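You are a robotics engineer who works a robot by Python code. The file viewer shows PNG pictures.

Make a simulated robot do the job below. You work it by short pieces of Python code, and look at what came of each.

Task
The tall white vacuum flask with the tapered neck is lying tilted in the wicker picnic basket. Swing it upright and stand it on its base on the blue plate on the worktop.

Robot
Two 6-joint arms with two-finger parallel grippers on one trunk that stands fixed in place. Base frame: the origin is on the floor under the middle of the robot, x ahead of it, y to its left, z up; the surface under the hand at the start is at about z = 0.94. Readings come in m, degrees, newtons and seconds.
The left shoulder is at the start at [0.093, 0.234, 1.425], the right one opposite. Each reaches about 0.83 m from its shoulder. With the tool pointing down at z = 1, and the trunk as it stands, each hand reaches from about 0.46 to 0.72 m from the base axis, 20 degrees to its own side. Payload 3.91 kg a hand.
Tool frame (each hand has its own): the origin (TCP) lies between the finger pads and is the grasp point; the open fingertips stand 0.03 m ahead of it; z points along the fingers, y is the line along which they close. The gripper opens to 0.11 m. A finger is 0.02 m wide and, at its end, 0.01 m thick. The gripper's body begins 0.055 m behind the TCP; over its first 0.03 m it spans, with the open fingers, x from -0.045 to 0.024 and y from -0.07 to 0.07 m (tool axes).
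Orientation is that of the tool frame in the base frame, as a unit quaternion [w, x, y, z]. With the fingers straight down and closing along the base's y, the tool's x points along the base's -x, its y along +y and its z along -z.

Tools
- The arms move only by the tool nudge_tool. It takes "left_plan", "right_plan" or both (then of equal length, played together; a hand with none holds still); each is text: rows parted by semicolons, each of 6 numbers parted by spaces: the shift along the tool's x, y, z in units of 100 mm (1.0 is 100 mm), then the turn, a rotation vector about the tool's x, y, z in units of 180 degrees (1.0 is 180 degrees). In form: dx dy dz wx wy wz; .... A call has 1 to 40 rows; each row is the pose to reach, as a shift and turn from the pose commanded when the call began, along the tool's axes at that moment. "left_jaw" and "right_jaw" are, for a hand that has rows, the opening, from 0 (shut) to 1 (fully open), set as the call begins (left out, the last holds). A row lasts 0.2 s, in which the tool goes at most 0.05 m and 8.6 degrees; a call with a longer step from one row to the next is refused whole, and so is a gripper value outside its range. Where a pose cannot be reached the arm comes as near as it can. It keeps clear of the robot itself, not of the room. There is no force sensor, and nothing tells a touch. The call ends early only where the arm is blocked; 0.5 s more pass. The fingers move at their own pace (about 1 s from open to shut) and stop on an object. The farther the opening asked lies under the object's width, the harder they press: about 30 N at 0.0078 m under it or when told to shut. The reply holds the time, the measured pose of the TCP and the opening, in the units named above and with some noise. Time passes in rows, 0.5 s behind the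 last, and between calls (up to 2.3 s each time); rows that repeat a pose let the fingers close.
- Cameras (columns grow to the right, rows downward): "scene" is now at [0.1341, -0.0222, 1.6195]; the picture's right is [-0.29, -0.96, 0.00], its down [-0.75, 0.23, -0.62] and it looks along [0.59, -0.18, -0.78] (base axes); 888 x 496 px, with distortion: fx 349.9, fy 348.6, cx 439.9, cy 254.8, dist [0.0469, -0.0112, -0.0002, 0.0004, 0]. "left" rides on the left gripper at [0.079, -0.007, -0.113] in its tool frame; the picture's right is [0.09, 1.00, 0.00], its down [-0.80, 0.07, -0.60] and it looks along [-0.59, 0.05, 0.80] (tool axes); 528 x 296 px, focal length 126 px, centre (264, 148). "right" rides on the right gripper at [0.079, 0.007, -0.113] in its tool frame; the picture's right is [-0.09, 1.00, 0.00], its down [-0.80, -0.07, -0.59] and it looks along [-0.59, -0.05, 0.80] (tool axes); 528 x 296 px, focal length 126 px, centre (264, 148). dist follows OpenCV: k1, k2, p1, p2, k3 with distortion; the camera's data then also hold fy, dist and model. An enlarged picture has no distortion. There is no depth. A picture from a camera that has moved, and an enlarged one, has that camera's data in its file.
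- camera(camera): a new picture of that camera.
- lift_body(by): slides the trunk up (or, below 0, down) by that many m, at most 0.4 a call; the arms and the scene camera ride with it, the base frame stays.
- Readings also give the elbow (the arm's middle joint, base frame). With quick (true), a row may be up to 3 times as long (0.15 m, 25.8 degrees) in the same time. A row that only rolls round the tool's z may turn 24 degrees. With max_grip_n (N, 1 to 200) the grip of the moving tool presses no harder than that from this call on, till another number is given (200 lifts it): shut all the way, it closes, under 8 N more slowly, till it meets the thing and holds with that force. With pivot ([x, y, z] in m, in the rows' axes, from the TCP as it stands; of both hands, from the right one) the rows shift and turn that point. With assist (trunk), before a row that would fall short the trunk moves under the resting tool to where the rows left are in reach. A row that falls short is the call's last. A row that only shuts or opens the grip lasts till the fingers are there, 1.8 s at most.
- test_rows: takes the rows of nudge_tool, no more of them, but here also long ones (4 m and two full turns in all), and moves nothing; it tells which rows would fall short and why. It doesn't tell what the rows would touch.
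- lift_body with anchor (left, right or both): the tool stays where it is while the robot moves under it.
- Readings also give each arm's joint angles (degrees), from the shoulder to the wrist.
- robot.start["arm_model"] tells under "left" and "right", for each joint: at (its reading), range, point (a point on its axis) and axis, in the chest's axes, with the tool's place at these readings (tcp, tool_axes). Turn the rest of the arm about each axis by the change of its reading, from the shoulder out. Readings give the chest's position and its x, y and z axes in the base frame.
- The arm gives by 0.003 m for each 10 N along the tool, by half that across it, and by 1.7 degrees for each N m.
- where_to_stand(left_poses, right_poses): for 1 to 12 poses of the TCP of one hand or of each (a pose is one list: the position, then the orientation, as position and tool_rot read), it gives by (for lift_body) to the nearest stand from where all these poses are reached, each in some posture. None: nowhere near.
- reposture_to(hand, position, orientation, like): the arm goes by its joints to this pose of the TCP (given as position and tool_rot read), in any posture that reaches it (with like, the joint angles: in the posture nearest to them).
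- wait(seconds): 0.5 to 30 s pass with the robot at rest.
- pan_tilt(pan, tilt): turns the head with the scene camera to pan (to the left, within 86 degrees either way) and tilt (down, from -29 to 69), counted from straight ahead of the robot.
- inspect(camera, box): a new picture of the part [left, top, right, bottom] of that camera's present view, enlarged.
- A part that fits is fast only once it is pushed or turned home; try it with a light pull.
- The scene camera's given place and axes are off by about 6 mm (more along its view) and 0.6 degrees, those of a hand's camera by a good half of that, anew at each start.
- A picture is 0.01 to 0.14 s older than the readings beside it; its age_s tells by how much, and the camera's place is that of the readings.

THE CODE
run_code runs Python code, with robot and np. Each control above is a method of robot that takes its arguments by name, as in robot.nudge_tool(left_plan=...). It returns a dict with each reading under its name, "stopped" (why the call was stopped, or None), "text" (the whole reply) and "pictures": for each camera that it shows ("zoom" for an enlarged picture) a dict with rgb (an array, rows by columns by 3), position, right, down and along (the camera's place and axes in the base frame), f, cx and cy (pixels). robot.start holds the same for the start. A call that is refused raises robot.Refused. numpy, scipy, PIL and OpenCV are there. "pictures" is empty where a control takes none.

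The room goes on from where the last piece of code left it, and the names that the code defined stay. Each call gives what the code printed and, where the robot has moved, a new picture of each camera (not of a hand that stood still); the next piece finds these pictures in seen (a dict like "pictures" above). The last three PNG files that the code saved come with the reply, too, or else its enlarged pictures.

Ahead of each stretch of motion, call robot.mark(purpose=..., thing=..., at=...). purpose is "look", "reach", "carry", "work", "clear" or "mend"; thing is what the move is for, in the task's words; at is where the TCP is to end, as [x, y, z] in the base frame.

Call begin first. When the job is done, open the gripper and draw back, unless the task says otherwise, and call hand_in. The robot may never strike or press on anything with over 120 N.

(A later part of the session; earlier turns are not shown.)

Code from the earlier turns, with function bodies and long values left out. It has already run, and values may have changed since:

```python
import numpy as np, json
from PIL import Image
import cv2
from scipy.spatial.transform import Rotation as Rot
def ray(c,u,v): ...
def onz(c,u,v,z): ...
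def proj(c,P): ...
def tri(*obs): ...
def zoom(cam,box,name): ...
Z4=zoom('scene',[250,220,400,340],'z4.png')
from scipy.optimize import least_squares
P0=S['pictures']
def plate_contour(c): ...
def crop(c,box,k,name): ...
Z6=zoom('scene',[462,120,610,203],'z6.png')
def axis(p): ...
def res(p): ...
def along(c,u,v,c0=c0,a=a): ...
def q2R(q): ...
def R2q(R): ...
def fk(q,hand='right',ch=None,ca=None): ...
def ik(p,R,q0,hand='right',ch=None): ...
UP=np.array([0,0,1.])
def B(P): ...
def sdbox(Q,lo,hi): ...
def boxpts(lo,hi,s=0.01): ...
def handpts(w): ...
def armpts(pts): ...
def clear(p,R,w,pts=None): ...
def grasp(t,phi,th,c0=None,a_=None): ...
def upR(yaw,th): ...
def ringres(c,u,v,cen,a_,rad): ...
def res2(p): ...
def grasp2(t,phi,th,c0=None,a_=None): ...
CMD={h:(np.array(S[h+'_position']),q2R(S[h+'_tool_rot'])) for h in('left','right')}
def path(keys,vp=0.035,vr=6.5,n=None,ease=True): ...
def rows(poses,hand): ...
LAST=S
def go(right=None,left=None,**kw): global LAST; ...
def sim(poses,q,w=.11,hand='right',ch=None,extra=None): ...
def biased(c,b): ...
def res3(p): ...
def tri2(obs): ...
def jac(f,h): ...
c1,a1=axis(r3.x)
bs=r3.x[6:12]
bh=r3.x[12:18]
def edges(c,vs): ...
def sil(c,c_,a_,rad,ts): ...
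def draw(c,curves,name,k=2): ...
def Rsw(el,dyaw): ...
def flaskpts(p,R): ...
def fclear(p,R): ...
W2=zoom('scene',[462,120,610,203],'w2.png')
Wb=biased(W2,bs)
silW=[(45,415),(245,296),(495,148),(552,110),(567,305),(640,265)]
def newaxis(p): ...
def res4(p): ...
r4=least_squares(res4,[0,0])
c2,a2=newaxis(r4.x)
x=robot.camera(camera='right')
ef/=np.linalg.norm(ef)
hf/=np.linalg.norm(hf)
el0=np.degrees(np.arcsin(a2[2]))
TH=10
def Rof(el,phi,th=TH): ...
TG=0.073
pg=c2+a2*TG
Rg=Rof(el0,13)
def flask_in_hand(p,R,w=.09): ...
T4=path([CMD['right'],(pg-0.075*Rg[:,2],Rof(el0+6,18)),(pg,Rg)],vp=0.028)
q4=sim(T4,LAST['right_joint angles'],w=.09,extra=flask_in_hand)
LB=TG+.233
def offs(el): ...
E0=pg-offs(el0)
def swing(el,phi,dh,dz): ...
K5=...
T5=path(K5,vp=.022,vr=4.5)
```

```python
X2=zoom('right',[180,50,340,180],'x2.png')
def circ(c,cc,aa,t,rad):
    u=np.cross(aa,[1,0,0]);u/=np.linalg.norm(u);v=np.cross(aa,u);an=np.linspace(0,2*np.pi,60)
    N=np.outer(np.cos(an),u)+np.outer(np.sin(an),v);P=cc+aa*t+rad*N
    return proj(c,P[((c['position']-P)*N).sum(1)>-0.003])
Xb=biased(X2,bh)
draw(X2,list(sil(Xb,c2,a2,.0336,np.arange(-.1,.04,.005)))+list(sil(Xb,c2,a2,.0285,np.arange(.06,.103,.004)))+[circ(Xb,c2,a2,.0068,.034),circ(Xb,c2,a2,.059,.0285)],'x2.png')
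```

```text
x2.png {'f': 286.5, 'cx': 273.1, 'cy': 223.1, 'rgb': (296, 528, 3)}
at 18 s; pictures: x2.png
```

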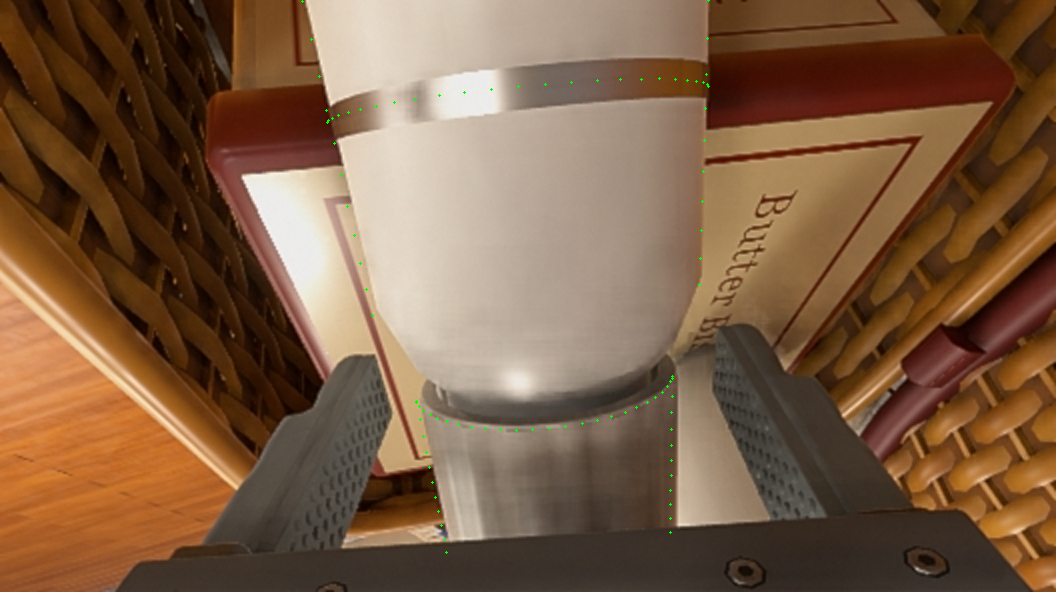

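```python
o=go(right=[CMD['right']],right_jaw=0.0)
G0=robot.inspect(camera='right',box=[180,50,340,180])['pictures']['zoom']
print('width',o['right_gripper_width'])
if 0.05<o['right_gripper_width']<0.06:
    T5=path(K5[:3],vp=.016,vr=3.5)
    robot.mark(purpose='carry',thing='white vacuum flask',at=[float(x) for x in T5[-1][0]])
    o=go(right=T5)
    G1=robot.inspect(camera='right',box=[180,50,340,180])['pictures']['zoom']
    Image.fromarray(np.hstack([G0['rgb'],G1['rgb']])).save('g01.png')
```

```text
time_s: 19.1
left_position: [0.6393, 0.343, 1.1167]
left_tool_rot: [-0.001, 0.0, 1.0, -0.001]
left_gripper_width: 0.1102
left_joint angles: [46.3, 23.5, 0.0, 64.7, 22.2, -111.4, 1.4]
left_elbow: [0.357, 0.3415, 1.2183]
right_position: [0.703, -0.5078, 1.163]
right_tool_rot: [0.232, 0.735, 0.624, -0.129]
right_gripper_width: 0.0562
right_joint angles: [58.4, 29.1, 0.0, 39.0, -6.6, -89.0, 87.9]
right_elbow: [0.3927, -0.3595, 1.2959]
right joints allow a turn about the tool's z of: [80.0, -260.0]
trunk travel left (down, up): [-0.914, 0.026]
chest position: [0.0087, -0.0008, 1.421]
chest axes: [[1.0, 0.0, -0.0053], [0.0, 1.0, 0.0004], [0.0053, -0.0004, 1.0]]
head pan, tilt: [-17.0, 51.3]
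right err [ 0.0006 -0.0003  0.0005] [-0.016  -0.2224  0.236 ]
width 0.0562
time_s: 20.9
left_position: [0.6395, 0.343, 1.1166]
left_tool_rot: [-0.001, 0.0, 1.0, -0.001]
left_gripper_width: 0.1102
left_joint angles: [46.2, 23.5, 0.0, 64.8, 22.2, -111.4, 1.4]
left_elbow: [0.3568, 0.3441, 1.2199]
right_position: [0.7113, -0.4781, 1.2097]
right_tool_rot: [0.307, 0.693, 0.615, -0.216]
right_gripper_width: 0.0562
right_joint angles: [60.1, 23.4, 0.0, 43.8, -24.2, -94.5, 86.1]
right_elbow: [0.4064, -0.3218, 1.2895]
right joints allow a turn about the tool's z of: [80.0, -250.0]
trunk travel left (down, up): [-0.914, 0.026]
chest position: [0.0089, -0.0004, 1.4192]
chest axes: [[1.0, -0.0001, -0.0058], [0.0001, 1.0, 0.0004], [0.0058, -0.0004, 1.0]]
head pan, tilt: [-17.0, 51.3]
right err [ 0.0007 -0.0014 -0.0011] [-0.3701 -0.0132 -0.1092]
at 21 s; pictures: scene, right, g01.png
```

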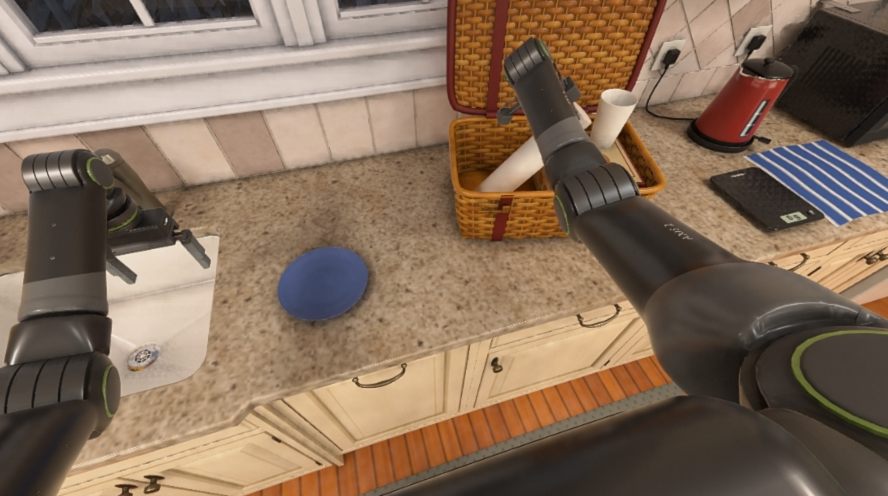

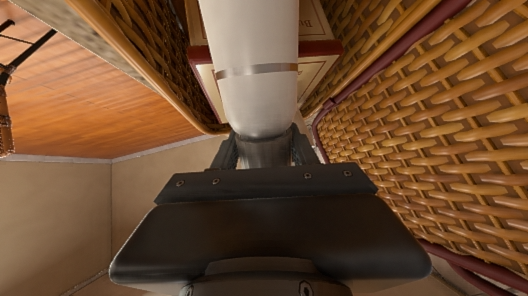

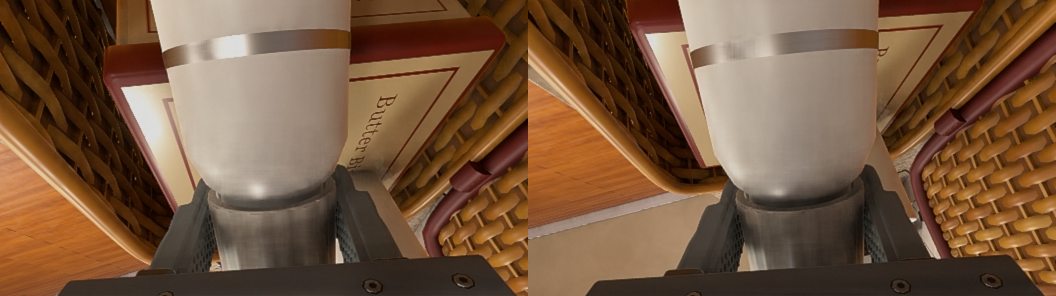

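```python
T6=path(K5[2:],vp=.02,vr=4.5)
robot.mark(purpose='carry',thing='white vacuum flask',at=[float(x) for x in T6[-1][0]])
o=go(right=T6)
G2=robot.inspect(camera='right',box=[180,50,340,180])['pictures']['zoom']
Image.fromarray(np.hstack([G1['rgb'],G2['rgb']])).save('g12.png')
```

```text
time_s: 24.4
left_position: [0.6399, 0.3442, 1.1162]
left_tool_rot: [-0.001, 0.0, 1.0, -0.001]
left_gripper_width: 0.1102
left_joint angles: [46.2, 23.5, 0.0, 64.8, 22.2, -111.4, 1.4]
left_elbow: [0.3568, 0.3441, 1.2199]
right_position: [0.7457, -0.3436, 1.271]
right_tool_rot: [0.548, 0.4, 0.654, -0.334]
right_gripper_width: 0.0562
right_joint angles: [52.4, 4.8, 0.0, 60.1, -65.6, -78.5, 66.7]
right_elbow: [0.3781, -0.2269, 1.2211]
right joints allow a turn about the tool's z of: [100.0, -240.0]
trunk travel left (down, up): [-0.914, 0.026]
chest position: [0.0087, 0.0005, 1.4187]
chest axes: [[1.0, 0.0, -0.0057], [0.0, 1.0, -0.0004], [0.0057, 0.0004, 1.0]]
head pan, tilt: [-17.0, 51.3]
right err [-0.0014 -0.0026  0.001 ] [ 0.1581 -0.0175  0.2078]
at 24 s; pictures: scene, right, g12.png
```

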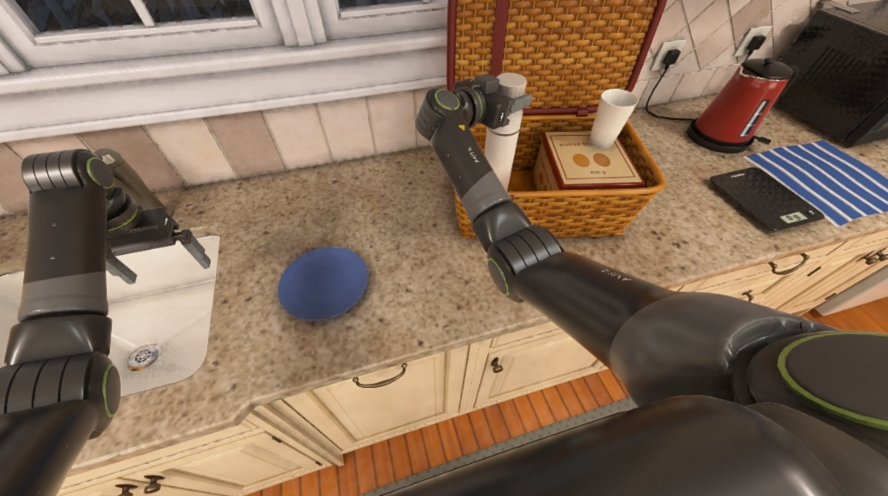

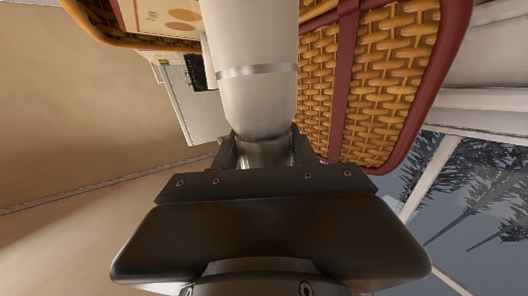

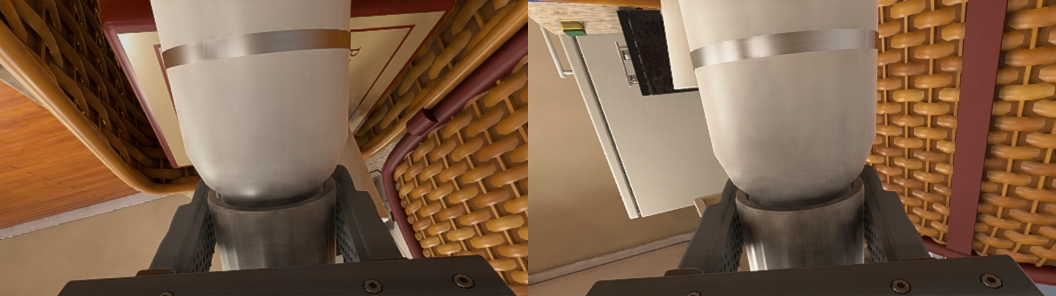

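```python
Z4b=zoom('scene',[250,220,400,340],'z4b.png')
Lz=zoom('left',[60,10,220,145],'lz.png')
PC=[(Z4,'s'),(Z4b,'s'),(P0['right'],'r'),(P0['left'],'l'),(Lz,'l')]
CT=[plate_contour(c) for c,_ in PC];CT=[ct[::max(1,len(ct)//60)] for ct in CT]
RY=[np.array([ray(c,u+.5,v+.5)[1] for u,v in ct]) for (c,_),ct in zip(PC,CT)]
def resP(p):
    r=[];bb={'s':bs+p[4:10],'r':bh+p[10:16],'l':p[16:22]}
    for (c,k),D in zip(PC,RY):
        cb=biased(c,bb[k]);M=np.stack([c['right'],c['down'],c['along']],1);Mb=np.stack([cb['right'],cb['down'],cb['along']],1)
        d=D@M@Mb.T;o=cb['position'];Q=o+d*((p[2]-o[2])/d[:,2])[:,None]
        e=(np.linalg.norm(Q[:,:2]-p[:2],axis=1)-p[3])/.002
        r.append(np.sign(e)*np.sqrt(np.log1p((e*2)**2))/2)
    return np.r_[np.concatenate(r),p[4:7]/.004,p[7:10]/.005,p[10:13]/.0025,p[13:16]/.004,p[16:19]/.0025,p[19:22]/.004]
rp=least_squares(resP,np.r_[.637,.1,.963,.098,np.zeros(18)],jac=jac(resP,1e-4));print(rp.x)
PLc=rp.x[:2];bl=rp.x[16:22];bs2=bs+rp.x[4:10]
LB=TG+.233
yaw0=np.degrees(np.arctan2(hf[1],hf[0]));print(yaw0)
def Ry_(yaw): return Rof(90,yaw-yaw0)
K7=[CMD['right'],(np.array([0.745,-0.337,1.395]),Ry_(-45)),(np.array([0.733,-0.285,1.463]),Ry_(-25)),(np.array([0.69,-0.12,1.452]),Ry_(12)),(np.array([0.645,0.06,1.35]),Ry_(42)),(np.array([*PLc,1.285]),Ry_(52))]
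T7=path(K7,vp=.028,vr=5.5)
sim(T7,LAST['right_joint angles'],w=.057,extra=fclear)
print(robot.test_rows(right_plan=rows(T7,'right'))['text'])
```

```text
z4b.png {'f': 1450.7, 'cx': 915.4, 'cy': 144.6, 'rgb': (498, 888, 3)}
lz.png {'f': 275.9, 'cx': 535.9, 'cy': 302.6, 'rgb': (296, 528, 3)}
[ 0.6386  0.1034  0.9597  0.0987 -0.0014 -0.0008  0.002  -0.0047 -0.0003
  0.     -0.0014  0.0008  0.0013 -0.0007 -0.0008  0.0007  0.0014 -0.001
 -0.002   0.0025  0.0017  0.0019]
-105.03599270021958
0 [ 0.747 -0.341  1.279] [ 54.   5.   0.  59. -65. -78.  66.] 0.0 {} ('F', np.float64(0.973), {'top': 0.031})
1 [ 0.747 -0.341  1.297] [ 54.   6.   0.  63. -63. -77.  62.] 0.0 {} ('F', np.float64(0.991), {})
2 [ 0.747 -0.34   1.325] [ 54.   7.   0.  68. -59. -77.  56.] 0.0 {} ('F', np.float64(1.019), {})
3 [ 0.746 -0.339  1.352] [ 54.   8.   0.  73. -54. -76.  50.] 0.0 {} ('F', np.float64(1.046), {})
4 [ 0.746 -0.338  1.38 ] [ 55.   9.   0.  77. -49. -76.  44.] 0.0 {} ('F', np.float64(1.074), {})
5 [ 0.744 -0.335  1.406] [ 56.  11.   0.  81. -42. -76.  38.] 0.0 {} ('F', np.float64(1.1), {})
6 [ 0.742 -0.324  1.431] [ 57.  12.   0.  85. -36. -77.  33.] 0.0 {} ('F', np.float64(1.125), {'left': 0.039})
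7 [ 0.738 -0.308  1.451] [ 58.  13.   0.  88. -30. -78.  29.] 0.0 {} ('F', np.float64(1.145), {'left': 0.038})
8 [ 0.734 -0.29   1.462] [ 58.  13.   0.  91. -25. -78.  25.] 0.0 {} ('F', np.float64(1.156), {'left': 0.042})
9 [ 0.73  -0.273  1.463] [ 57.  13.   0.  94. -20. -78.  22.] 0.0 {} ('F', np.float64(1.157), {'left': 0.042})
10 [ 0.725 -0.253  1.462] [ 57.  12.   0.  97. -15. -78.  20.] 0.0 {} ('F', np.float64(1.156), {'left': 0.041})
11 [ 0.719 -0.231  1.461] [ 56.  11.   0.  99. -11. -78.  17.] 0.0 {} ('F', np.float64(1.155), {'front': 0.041, 'left': 0.04})
12 [ 0.713 -0.206  1.46 ] [ 55.   9.   0. 101.  -7. -78.  15.] 0.0 {} ('F', np.float64(1.154), {'front': 0.039, 'left': 0.039})
13 [ 0.706 -0.18   1.458] [ 55.   8.   0. 103.  -3. -77.  12.] 0.0 {} ('F', np.float64(1.152), {'front': 0.039, 'left': 0.037})
14 [ 0.699 -0.154  1.456] [ 54.   6.   0. 104.  -0. -77.   9.] 0.0 {} ('F', np.float64(1.15), {'left': 0.042})
15 [ 0.692 -0.127  1.453] [ 54.   4.   0. 105.   3. -77.   7.] 0.0 {} ('F', np.float64(1.147), {})
16 [ 0.685 -0.101  1.449] [ 53.   1.   0. 105.   6. -76.   4.] 0.0 {} ('F', np.float64(1.143), {})
17 [ 0.678 -0.076  1.441] [ 52.  -1.   0. 106.   8. -76.   1.] 0.0 {} ('F', np.float64(1.135), {})
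18 [ 0.672 -0.052  1.43 ] [ 51.  -4.   0. 106.  10. -74.  -2.] 0.0 {} ('F', np.float64(1.124), {})
19 [ 0.666 -0.028  1.417] [ 49.  -8.   0. 105.  11. -73.  -6.] 0.0 {} ('F', np.float64(1.111), {})
20 [ 0.66  -0.005  1.403] [ 48. -11.   0. 104.  13. -71.  -9.] 0.0 {} ('F', np.float64(1.097), {})
21 [0.654 0.016 1.387] [ 46. -13.   0. 103.  15. -70. -13.] 0.0 {} ('F', np.float64(1.081), {})
22 [0.649 0.037 1.371] [ 44. -16.   0. 101.  17. -68. -18.] 0.0 {} ('F', np.float64(1.065), {})
23 [0.645 0.058 1.352] [ 42. -18.   0.  99.  20. -66. -22.] 0.0 {} ('F', np.float64(1.046), {})
24 [0.642 0.075 1.332] [ 40. -19.   0.  97.  23. -64. -27.] 0.0 {} ('F', np.float64(1.026), {})
25 [0.64  0.09  1.309] [ 39. -20.   0.  93.  27. -62. -32.] 0.0 {} ('F', np.float64(1.003), {})
26 [0.639 0.099 1.293] [ 38. -20.   0.  91.  30. -61. -36.] 0.0 {} ('F', np.float64(0.987), {})
27 [0.639 0.103 1.285] [ 38. -20.   0.  90.  32. -60. -38.] 0.0 {} ('F', np.float64(0.979), {'top': 0.037})
right hand would fall short: row 24, 25, 26, 27, 28 (row 24: the arm would meet the robot's body; short by 0.008 m and 1.0 degrees; the last pose is in reach with the trunk moved by -0.1 m; with assist the robot looks for a place from which the rows are in reach)
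at 24 s; pictures: scene, z4b.png, lz.png
```

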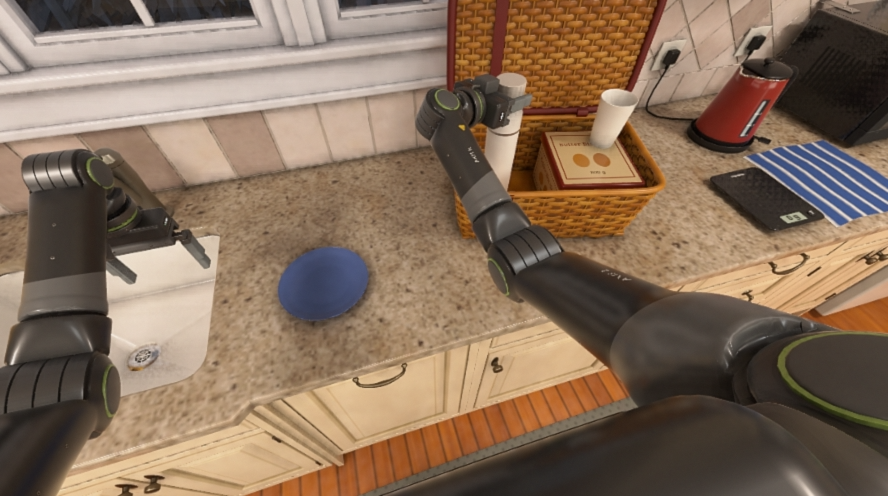

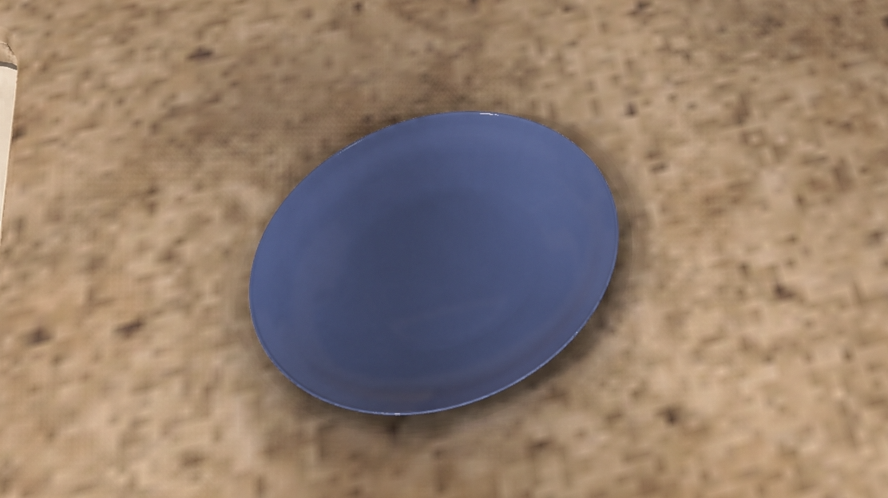

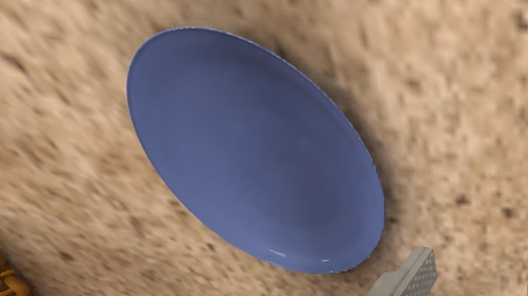

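```python
for yw in (64,70,76):
    K7=[CMD['right'],(np.array([0.745,-0.337,1.395]),Ry_(-42)),(np.array([0.735,-0.285,1.463]),Ry_(-20)),(np.array([0.695,-0.12,1.452]),Ry_(22)),(np.array([0.65,0.06,1.35]),Ry_(yw-12)),(np.array([*PLc,1.285]),Ry_(yw))]
    T7=path(K7,vp=.03,vr=6)
    Re=Ry_(yw);pe=np.array([*PLc,1.245])
    ext=[(pe,Re),(pe-0.05*Re[:,2],Re),(pe-0.1*Re[:,2],Re)]
    q,er=ik(pe,Re,[38,-20,0,90,32,-60,-38])
    print(yw,len(T7),q.round(0),er,robot.test_rows(right_plan=rows(T7+ext,'right'))['text'])
```

```text
64 27 [ 39. -14.   0.  81.  50. -62. -51.] 3.0688430113079397e-13 every row is in reach
70 27 [ 41. -12.   0.  76.  58. -65. -55.] 7.126789265522429e-11 every row is in reach
76 27 [ 44. -10.   0.  71.  64. -69. -59.] 2.3263411494723064e-13 every row is in reach
at 24 s; pictures: scene
```

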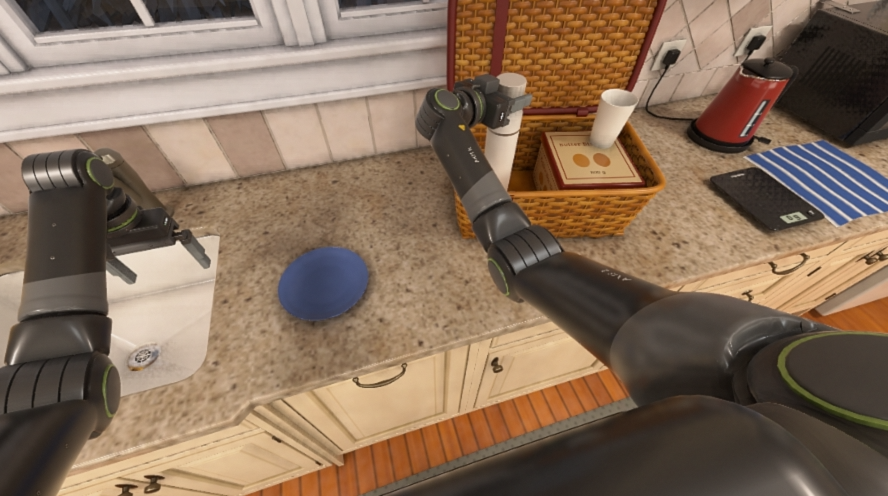

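```python
yw=68
K7=[CMD['right'],(np.array([0.745,-0.337,1.395]),Ry_(-42)),(np.array([0.735,-0.285,1.463]),Ry_(-20)),(np.array([0.695,-0.12,1.452]),Ry_(22)),(np.array([0.65,0.06,1.35]),Ry_(yw-12)),(np.array([*PLc,1.285]),Ry_(yw))]
T7=path(K7,vp=.028,vr=5.5)
print(min(min(fclear(p,R)[2].values(),default=1) for p,R in T7[3:-2]))
tt=robot.test_rows(right_plan=rows(T7,'right'))['text'];print(tt,len(T7))
if 'every row is in reach' in tt:
    robot.mark(purpose='carry',thing='white vacuum flask',at=[float(x) for x in T7[-1][0]])
    o=go(right=T7)
    G3=robot.inspect(camera='right',box=[180,50,340,180])['pictures']['zoom']
    Image.fromarray(np.hstack([G2['rgb'],G3['rgb']])).save('g23.png')
    V1=zoom('scene',[220,120,420,340],'v1.png')
    V2=zoom('left',[0,10,240,190],'v2.png')
```

```text
0.037
every row is in reach 29
time_s: 31.2
left_position: [0.6392, 0.3448, 1.1158]
left_tool_rot: [-0.001, 0.0, 1.0, -0.001]
left_gripper_width: 0.1102
left_joint angles: [46.3, 23.4, 0.0, 64.6, 22.1, -111.3, 1.4]
left_elbow: [0.3542, 0.3456, 1.2205]
right_position: [0.6379, 0.1034, 1.2842]
right_tool_rot: [0.534, -0.429, 0.635, 0.357]
right_gripper_width: 0.0562
right_joint angles: [42.4, -12.5, 0.0, 83.1, 52.6, -67.3, -47.1]
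right_elbow: [0.3186, -0.1338, 1.1713]
right joints allow a turn about the tool's z of: [220.0, -120.0]
trunk travel left (down, up): [-0.914, 0.026]
chest position: [0.0082, 0.0016, 1.4183]
chest axes: [[1.0, 0.0, -0.0053], [0.0, 1.0, -0.0014], [0.0053, 0.0014, 1.0]]
head pan, tilt: [-17.0, 51.3]
right err [-0.0007 -0.     -0.0008] [-0.1589 -0.2313 -0.1447]
v1.png {'f': 793.9, 'cx': 711.9, 'cy': 304.7, 'rgb': (498, 888, 3)}
v2.png {'f': 206.9, 'cx': 434.1, 'cy': 226.9, 'rgb': (296, 528, 3)}
at 31 s; pictures: scene, right, g23.png, v1.png, v2.png
```

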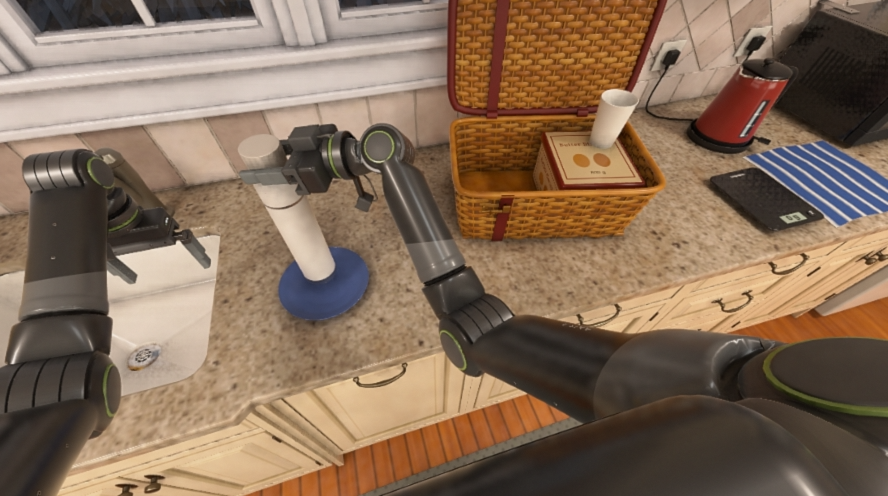

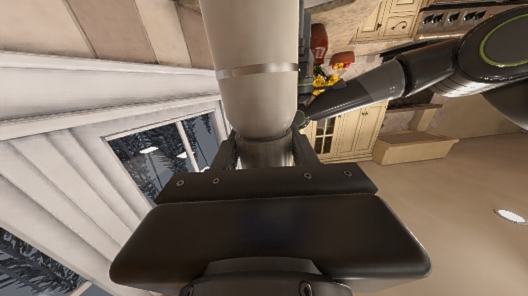

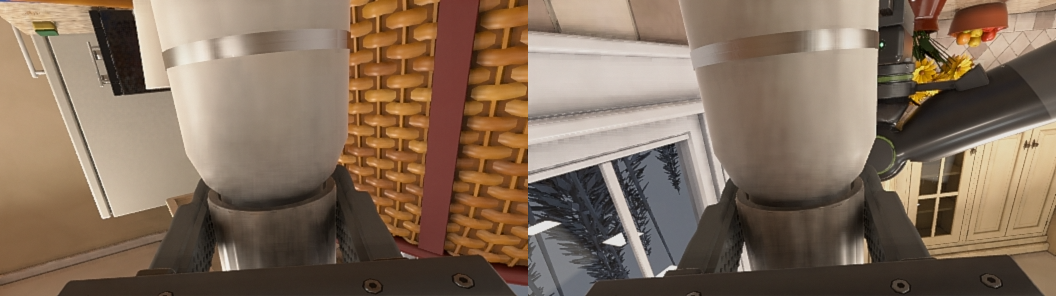

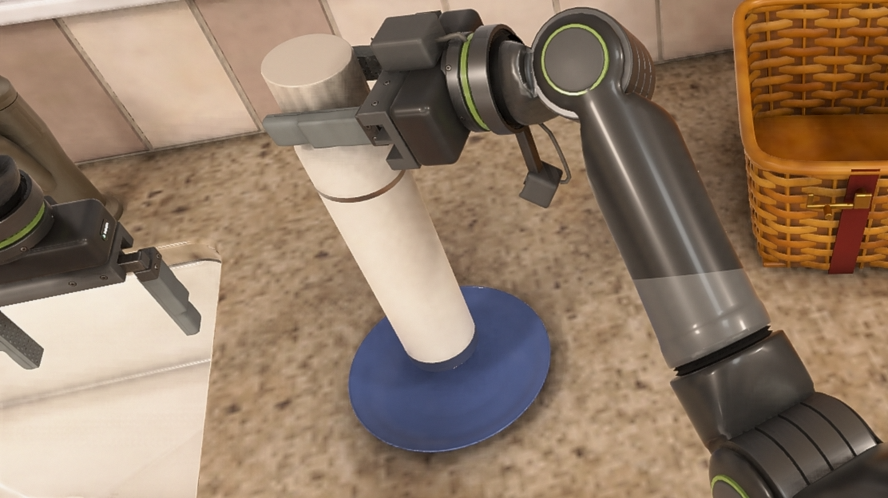

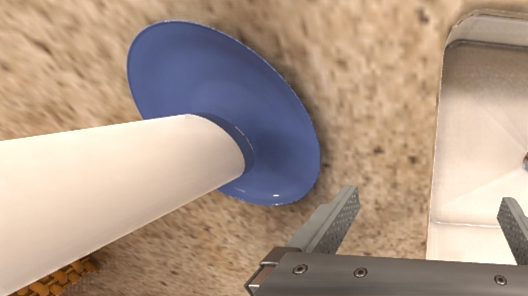

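```python
P5=dict(seen)
V3=zoom('scene',[270,240,380,325],'v3.png')
V4=zoom('left',[95,55,185,135],'v4.png')
V5=zoom('left',[0,60,130,190],'v5.png')
crop(V4,(100,0,528,296),2,'v4.png')
```

```text
v3.png {'f': 2048.1, 'cx': 1111.3, 'cy': 86.9, 'rgb': (498, 888, 3)}
v4.png {'f': 465.6, 'cx': 722.8, 'cy': 344.1, 'rgb': (296, 528, 3)}
v5.png {'f': 286.5, 'cx': 601.1, 'cy': 200.4, 'rgb': (296, 528, 3)}
at 31 s; pictures: v3.png, v5.png, v4.png
```

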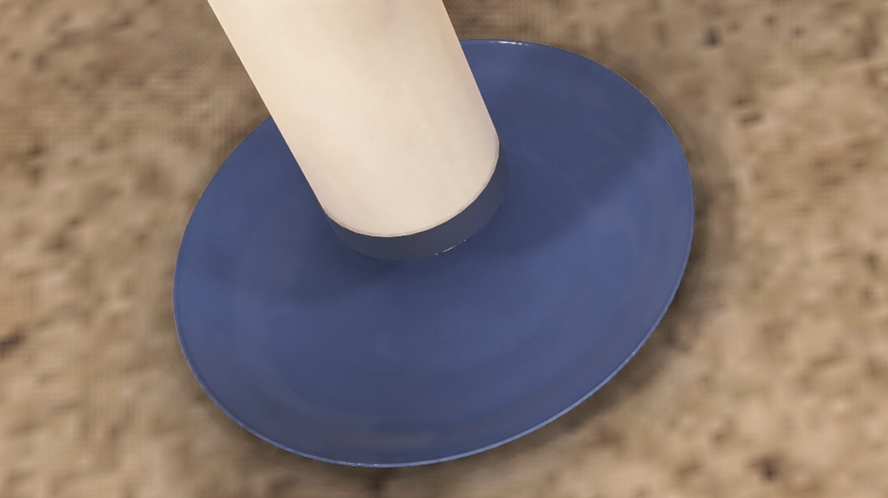

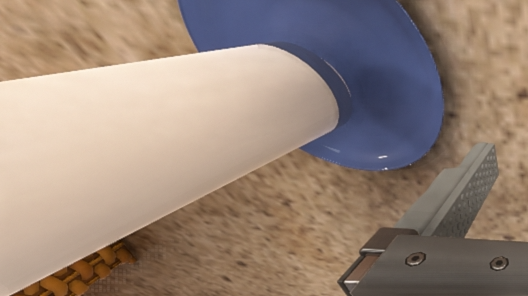

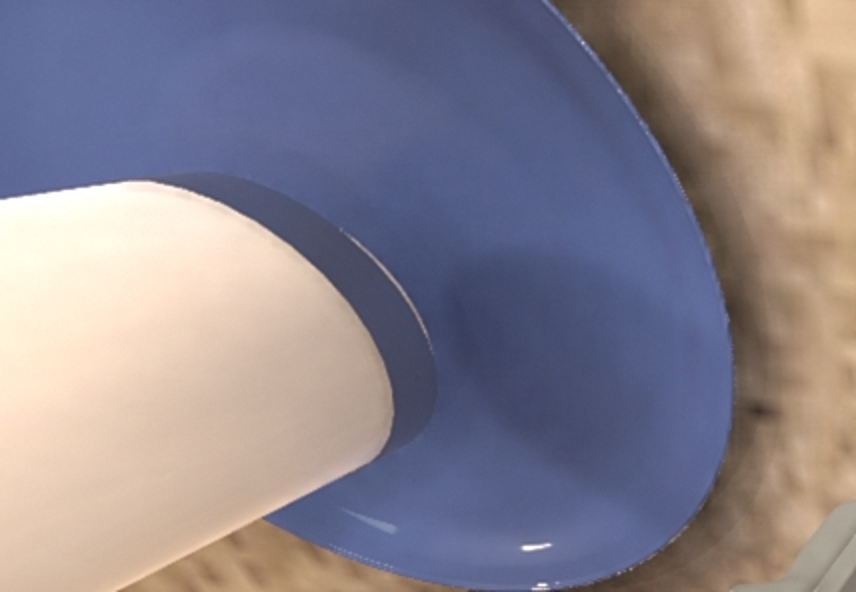

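```python
pT=np.array(LAST['right_position'])
v4=lambda u,v:(V4,100+u/2,v/2)
silA=[(V3,208,0),(V3,272,117),(V3,320,203),(V3,443,0),(V3,470,68),(V3,495,130),(V1,318,190),(V1,412,172)]
silB=[(V5,0,81),(V5,130,63),(V5,250,45),(V5,15,288),(V5,180,208),(V5,320,137),v4(0,199),v4(120,182),v4(120,589),v4(360,469)]
botA=[(V3,345,243),(V3,400,261),(V3,445,251),(V3,465,241),(V3,500,210)]
botB=[v4(270,189),v4(342,230),v4(395,281),v4(428,335),v4(438,390)]
whA=[(V3,335,222),(V3,385,237),(V3,440,224),(V3,480,195),(V3,498,158)]
whB=[v4(200,195),v4(290,244),v4(355,310),v4(392,390)]
plA=[(V3,175,290),(V3,215,178),(V3,205,390),(V3,380,467),(V3,520,437),(V3,640,350),(V3,694,210),(V3,650,98),(V3,520,42)]
plB=[v4(555,5),v4(660,148),v4(727,320),v4(722,470),v4(650,560),v4(540,589),v4(340,552),(V2,128,65),(V2,165,21),(V2,240,41)]
def res5(p):
    base=p[:3];top=np.array([p[3],p[4],pT[2]]);aa=(top-base)/np.linalg.norm(top-base);r=[]
    bA=bs2+p[10:16];bB=bl+p[16:22]
    u_=np.cross(aa,[1,0,0]);u_/=np.linalg.norm(u_);v_=np.cross(aa,u_)
    for sl,bo,wh,pl,b in((silA,botA,whA,plA,bA),(silB,botB,whB,plB,bB)):
        for c,u,v in sl:
            o,d=ray(biased(c,b),u,v);n=np.cross(d,aa);n/=np.linalg.norm(n);r.append((abs((base-o)@n)-.0334)/.0006)
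        for L,t,rad in((bo,0,.0335),(wh,p[5],.0335)):
            for c,u,v in L:
                o,d=ray(biased(c,b),u,v);cc=base+aa*t;Q=o+d*((cc-o)@aa)/(d@aa);r.append((np.linalg.norm(Q-cc)-rad)/.001)
        for c,u,v in pl: r.append((np.linalg.norm(onz(biased(c,b),u,v,p[8])[:2]-p[6:8])-p[9])/.001)
    return np.r_[r,(p[3:5]-pT[:2])/.002,p[10:13]/.003,p[13:16]/.004,p[16:19]/.0025,p[19:22]/.004]
r5=least_squares(res5,np.r_[PLc,.98,pT[:2],.015,PLc,.96,.0987,np.zeros(12)],jac=jac(res5,1e-4));print(r5.x,r5.fun.round(1))
base=r5.x[:3];print('base',base,'tilt deg',np.degrees((r5.x[3:5]-base[:2])/.3),'LB',pT[2]-base[2],'plate',r5.x[6:10])
bA=bs2+r5.x[10:16];bB=bl+r5.x[16:22]
def warp(c,z,xs,ys):
    X,Y=np.meshgrid(xs,ys);uv=proj(c,np.stack([X.ravel(),Y.ravel(),np.full(X.size,z)],1)).astype(np.float32)-.5
    g=cv2.remap(cv2.cvtColor(c['rgb'],cv2.COLOR_RGB2GRAY).astype(np.float32),uv[:,0].reshape(X.shape),uv[:,1].reshape(X.shape),cv2.INTER_LINEAR)
    return cv2.GaussianBlur(g,(0,0),1.5)-cv2.GaussianBlur(g,(0,0),8)
for xs,ys in((np.arange(.56,.70,.001),np.arange(.215,.26,.001)),(np.arange(.50,.535,.001),np.arange(.1,.25,.001))):
    sc=[]
    for z in np.arange(.925,.955,.001):
        A_=warp(biased(P5['scene'],bA),z,xs,ys);B_=warp(biased(robot.camera(camera='left')['pictures']['left'] if False else V2,bB),z,xs,ys);sc.append((np.corrcoef(A_.ravel(),B_.ravel())[0,1],z))
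    print(sorted(sc)[-3:])
```

```text
[ 0.6423  0.104   0.9903  0.6384  0.1049  0.0158  0.6353  0.1033  0.965
  0.0978 -0.0004 -0.0007  0.0011 -0.0007 -0.0014  0.0014 -0.0023 -0.0013
 -0.0014  0.0006 -0.0032 -0.0005] [ 0.3  0.4 -0.   0.3  0.  -0.1 -0.3 -0.4  0.1  0.1 -0.2 -0.   1.2  0.2
 -0.1 -0.4  0.1  0.1 -0.1  0.1  0.1  0.1 -0.1  0.2 -0.7  0.7  0.3 -0.1
 -0.3  0.7 -0.7  0.8  0.2  0.3  0.4  0.4  0.5 -0.4 -0.2 -0.   0.  -0.3
 -0.1  0.2  0.1 -0.1  0.2 -0.4 -0.8  0.1  0.6 -0.5 -0.  -0.7  0.3  0.8
  0.2  0.8 -0.1 -0.2  0.4 -0.2 -0.4  0.4 -0.9 -0.5 -0.5  0.1 -0.8 -0.1]
base [0.6423 0.104  0.9903] tilt deg [-0.7427  0.1736] LB 0.29390401959879053 plate [0.6353 0.1033 0.965  0.0978]
[(np.float64(0.9265885788042044), np.float64(0.9460000000000001)), (np.float64(0.958367223171667), np.float64(0.9480000000000001)), (np.float64(0.9691800341501929), np.float64(0.9470000000000001))]
[(np.float64(0.18590500304871763), np.float64(0.9480000000000001)), (np.float64(0.19625763309557806), np.float64(0.9460000000000001)), (np.float64(0.19849922265294165), np.float64(0.9470000000000001))]
at 31 s; pictures: none, as the robot has not moved
```

```python
p7,R7=CMD['right']
R8=Rot.from_euler('y',0.5,degrees=True).as_matrix()@R7
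p8=p7+np.array([-0.003,0,-0.039])
fr=[.12,.32,.54,.72,.85,.94,1.0]
T8=[(p7+(p8-p7)*np.array([min(1,f*1.5)]*2+[f]),Rot.from_euler('y',0.5*min(1,f*1.5),degrees=True).as_matrix()@R7) for f in fr]
robot.mark(purpose='carry',thing='white vacuum flask',at=[float(x) for x in p8])
o=go(right=T8)
G4=robot.inspect(camera='right',box=[180,50,340,180])['pictures']['zoom']
Image.fromarray(np.hstack([G3['rgb'],G4['rgb']])).save('g34.png')
U3=zoom('scene',[270,240,380,325],'u3.png')
U4=zoom('left',[95,55,185,135],'u4.png')
crop(U4,(100,0,528,296),2,'u4.png')
```

```text
time_s: 32.8
left_position: [0.6387, 0.3439, 1.1162]
left_tool_rot: [-0.001, 0.0, 1.0, -0.001]
left_gripper_width: 0.1102
left_joint angles: [46.4, 23.4, 0.0, 64.4, 22.1, -111.2, 1.3]
left_elbow: [0.3542, 0.3456, 1.2205]
right_position: [0.634, 0.1031, 1.251]
right_tool_rot: [0.533, -0.428, 0.636, 0.357]
right_gripper_width: 0.0562
right_joint angles: [39.3, -13.1, 0.0, 81.2, 53.7, -65.6, -51.9]
right_elbow: [0.3031, -0.1345, 1.1638]
right joints allow a turn about the tool's z of: [220.0, -120.0]
trunk travel left (down, up): [-0.914, 0.026]
chest position: [0.0059, 0.0016, 1.4202]
chest axes: [[1.0, -0.0001, -0.0038], [0.0001, 1.0, -0.0009], [0.0038, 0.0009, 1.0]]
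head pan, tilt: [-17.0, 51.3]
right err [-0.0016 -0.0003  0.005 ] [-0.1892 -0.5562 -0.2246]
u3.png {'f': 2048.1, 'cx': 1111.3, 'cy': 86.9, 'rgb': (498, 888, 3)}
u4.png {'f': 465.6, 'cx': 722.8, 'cy': 344.1, 'rgb': (296, 528, 3)}
at 33 s; pictures: scene, right, g34.png, u3.png, u4.png
```

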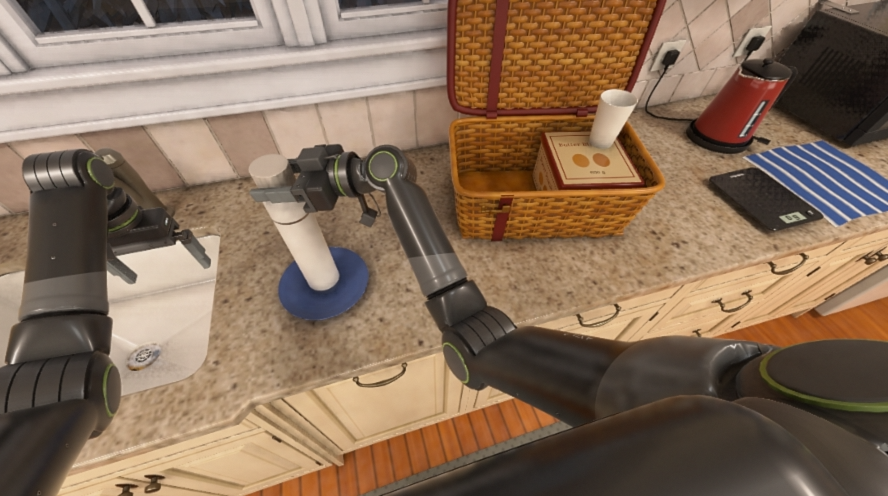

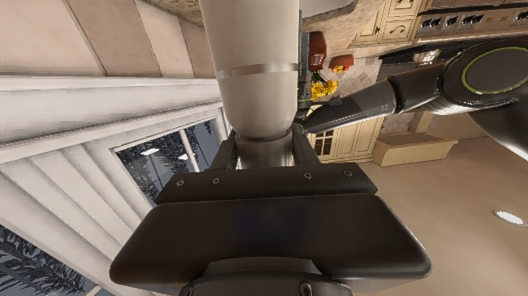

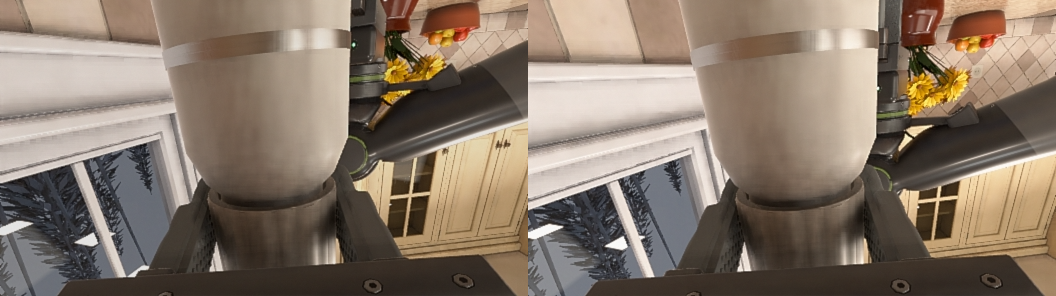

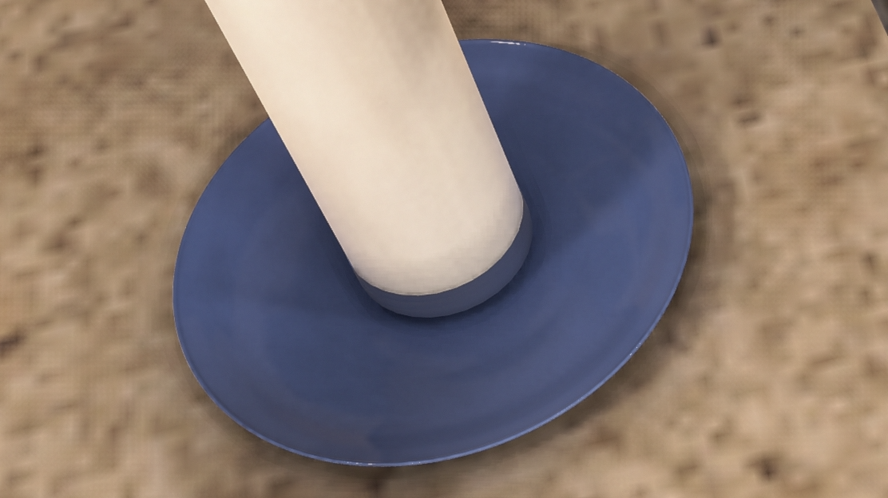

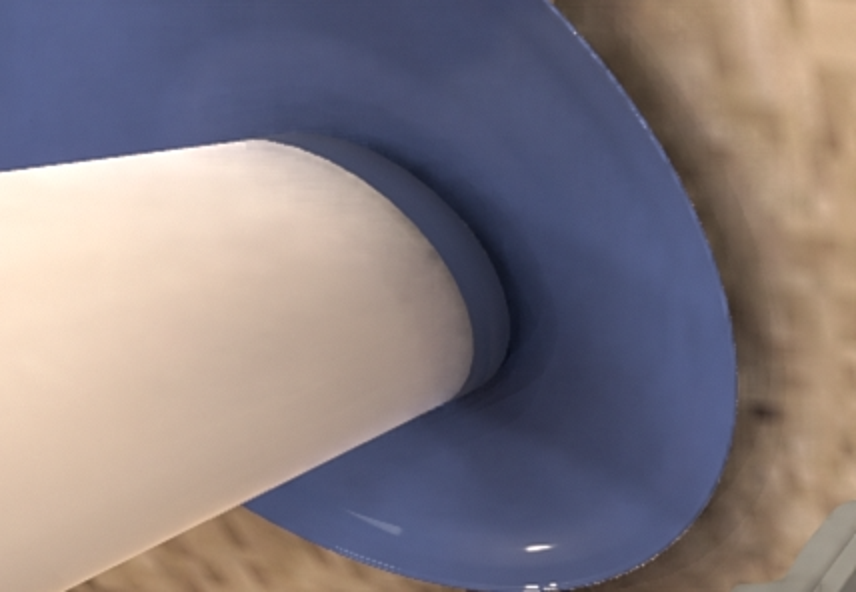

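```python
p9=p8+np.array([0,0,0.004])
zb=R8[:,2]*[1,1,0];zb/=np.linalg.norm(zb)
p10=p9-0.125*zb+UP*0.025
robot.mark(purpose='clear',thing='white vacuum flask',at=[float(x) for x in p10])
o=go(right=[(p9,R8)]*2,right_jaw=1.0)
if o['right_gripper_width']>0.085:
    T9=path([(p9,R8),(p10,R8)],vp=.028)
    tt=robot.test_rows(right_plan=rows(T9,'right'))['text'];print(tt)
    if 'every row is in reach' in tt: o=go(right=T9)
F1=zoom('scene',[220,120,420,340],'f1.png')
F2=zoom('left',[0,10,240,190],'f2.png')
F3=zoom('scene',[430,60,690,250],'f3.png')
```

```text
time_s: 33.8
left_position: [0.6406, 0.3445, 1.1162]
left_tool_rot: [-0.001, 0.0, 1.0, -0.001]
left_gripper_width: 0.1102
left_joint angles: [46.4, 23.4, 0.0, 64.5, 22.0, -111.3, 1.4]
left_elbow: [0.3542, 0.3456, 1.2205]
right_position: [0.6348, 0.1026, 1.2499]
right_tool_rot: [0.53, -0.429, 0.637, 0.36]
right_gripper_width: 0.11
right_joint angles: [39.5, -12.9, 0.0, 81.1, 53.9, -66.1, -51.5]
right_elbow: [0.3043, -0.1334, 1.1628]
right joints allow a turn about the tool's z of: [220.0, -120.0]
trunk travel left (down, up): [-0.914, 0.026]
chest position: [0.007, 0.0021, 1.4196]
chest axes: [[1.0, 0.0001, -0.0046], [-0.0001, 1.0, -0.0012], [0.0046, 0.0012, 1.0]]
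head pan, tilt: [-17.0, 51.3]
right err [-0.0008 -0.0008 -0.0001] [-0.2188 -0.1708  0.1061]
every row is in reach
time_s: 35.9
left_position: [0.6408, 0.3444, 1.1162]
left_tool_rot: [-0.001, 0.0, 1.0, -0.001]
left_gripper_width: 0.1102
left_joint angles: [46.4, 23.5, 0.0, 64.3, 22.1, -111.2, 1.3]
left_elbow: [0.3554, 0.3426, 1.2221]
right_position: [0.5881, -0.0123, 1.2753]
right_tool_rot: [0.529, -0.429, 0.637, 0.36]
right_gripper_width: 0.11
right_joint angles: [32.1, 1.0, 0.0, 101.1, 64.4, -74.7, -40.9]
right_elbow: [0.286, -0.2265, 1.1298]
right joints allow a turn about the tool's z of: [210.0, -130.0]
trunk travel left (down, up): [-0.914, 0.026]
chest position: [0.0069, 0.0016, 1.4197]
chest axes: [[1.0, 0.0, -0.0046], [0.0, 1.0, -0.0009], [0.0046, 0.0009, 1.0]]
head pan, tilt: [-17.0, 51.3]
right err [-0.0009  0.0002  0.0003] [-0.2678 -0.0978  0.1475]
f1.png {'f': 793.9, 'cx': 711.9, 'cy': 304.7, 'rgb': (498, 888, 3)}
f2.png {'f': 206.9, 'cx': 434.1, 'cy': 226.9, 'rgb': (296, 528, 3)}
f3.png {'f': 926.5, 'cx': 132.9, 'cy': 510.6, 'rgb': (498, 888, 3)}
at 36 s; pictures: scene, right, f1.png, f2.png, f3.png
```

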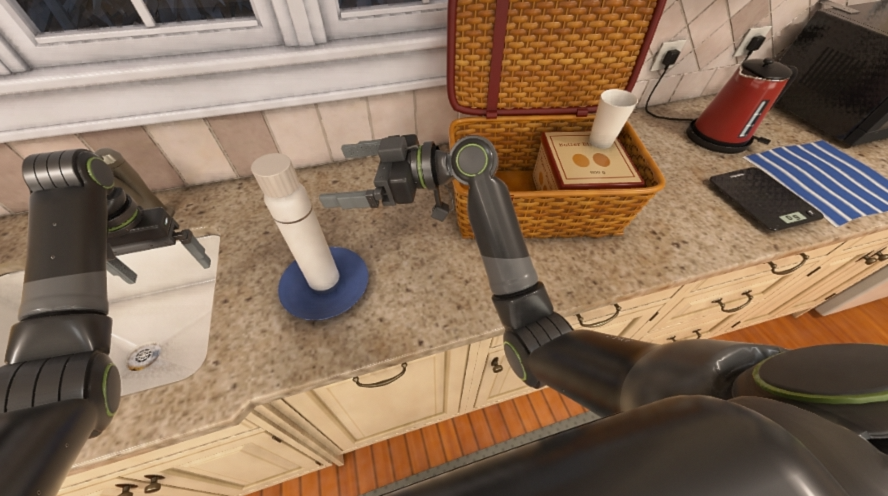

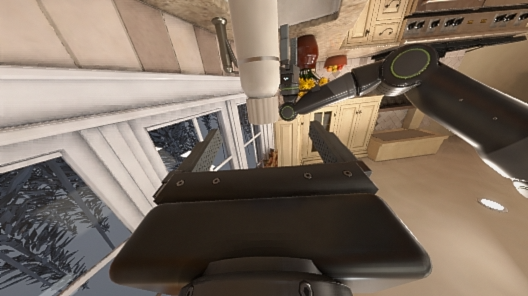

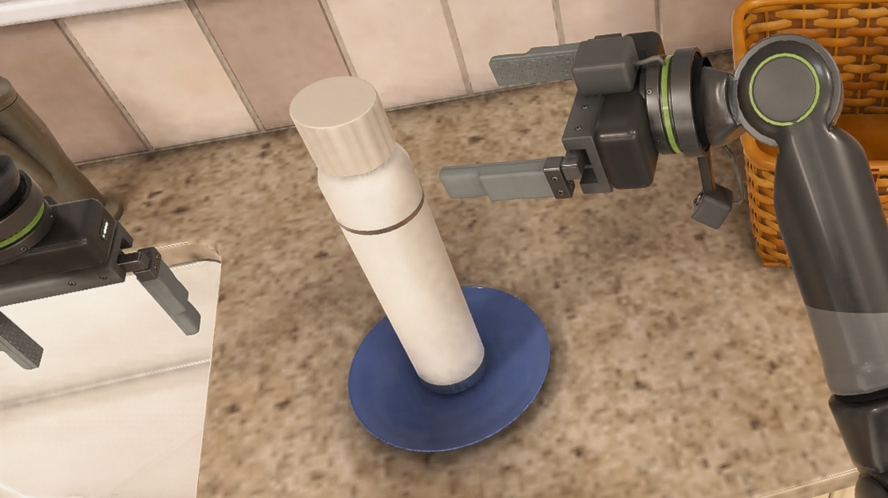

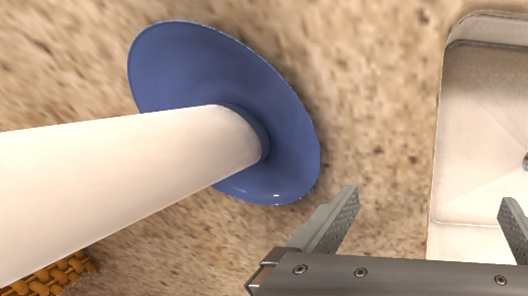

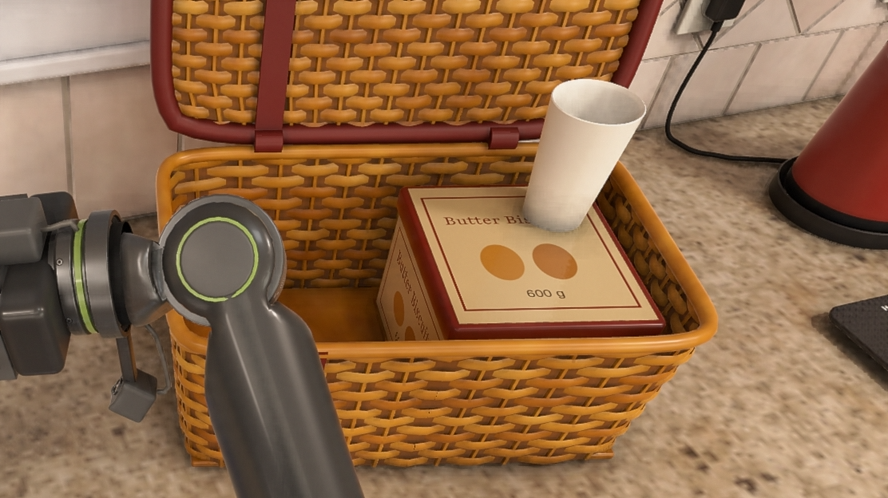

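```python
F4=robot.inspect(camera='scene',box=[220,120,420,340])['pictures']['zoom']
print('change between two pictures',np.abs(F4['rgb'][60:400,280:500].astype(int)-F1['rgb'][60:400,280:500]).mean())
top=onz(biased(F1,bA),335,103,0.957+0.324);bot=onz(biased(F1,bA),450,355,0.957+.016)
print('top',top,'bottom',bot,'plate',r5.x[6:8],'tilt',np.degrees(np.linalg.norm((top-bot)[:2])/.31))
```

```text
change between two pictures 0.7986764705882353
top [0.6333 0.1    1.281 ] bottom [0.6391 0.1019 0.973 ] plate [0.6353 0.1033] tilt 1.1303985607811293
at 36 s; pictures: 076_zoom.png
```

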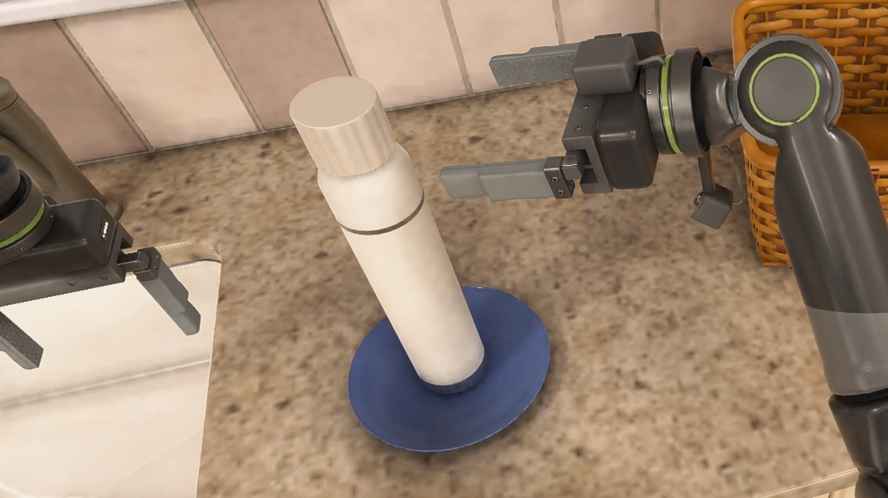

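Request:
hand_in()

```text
Handed in.
```

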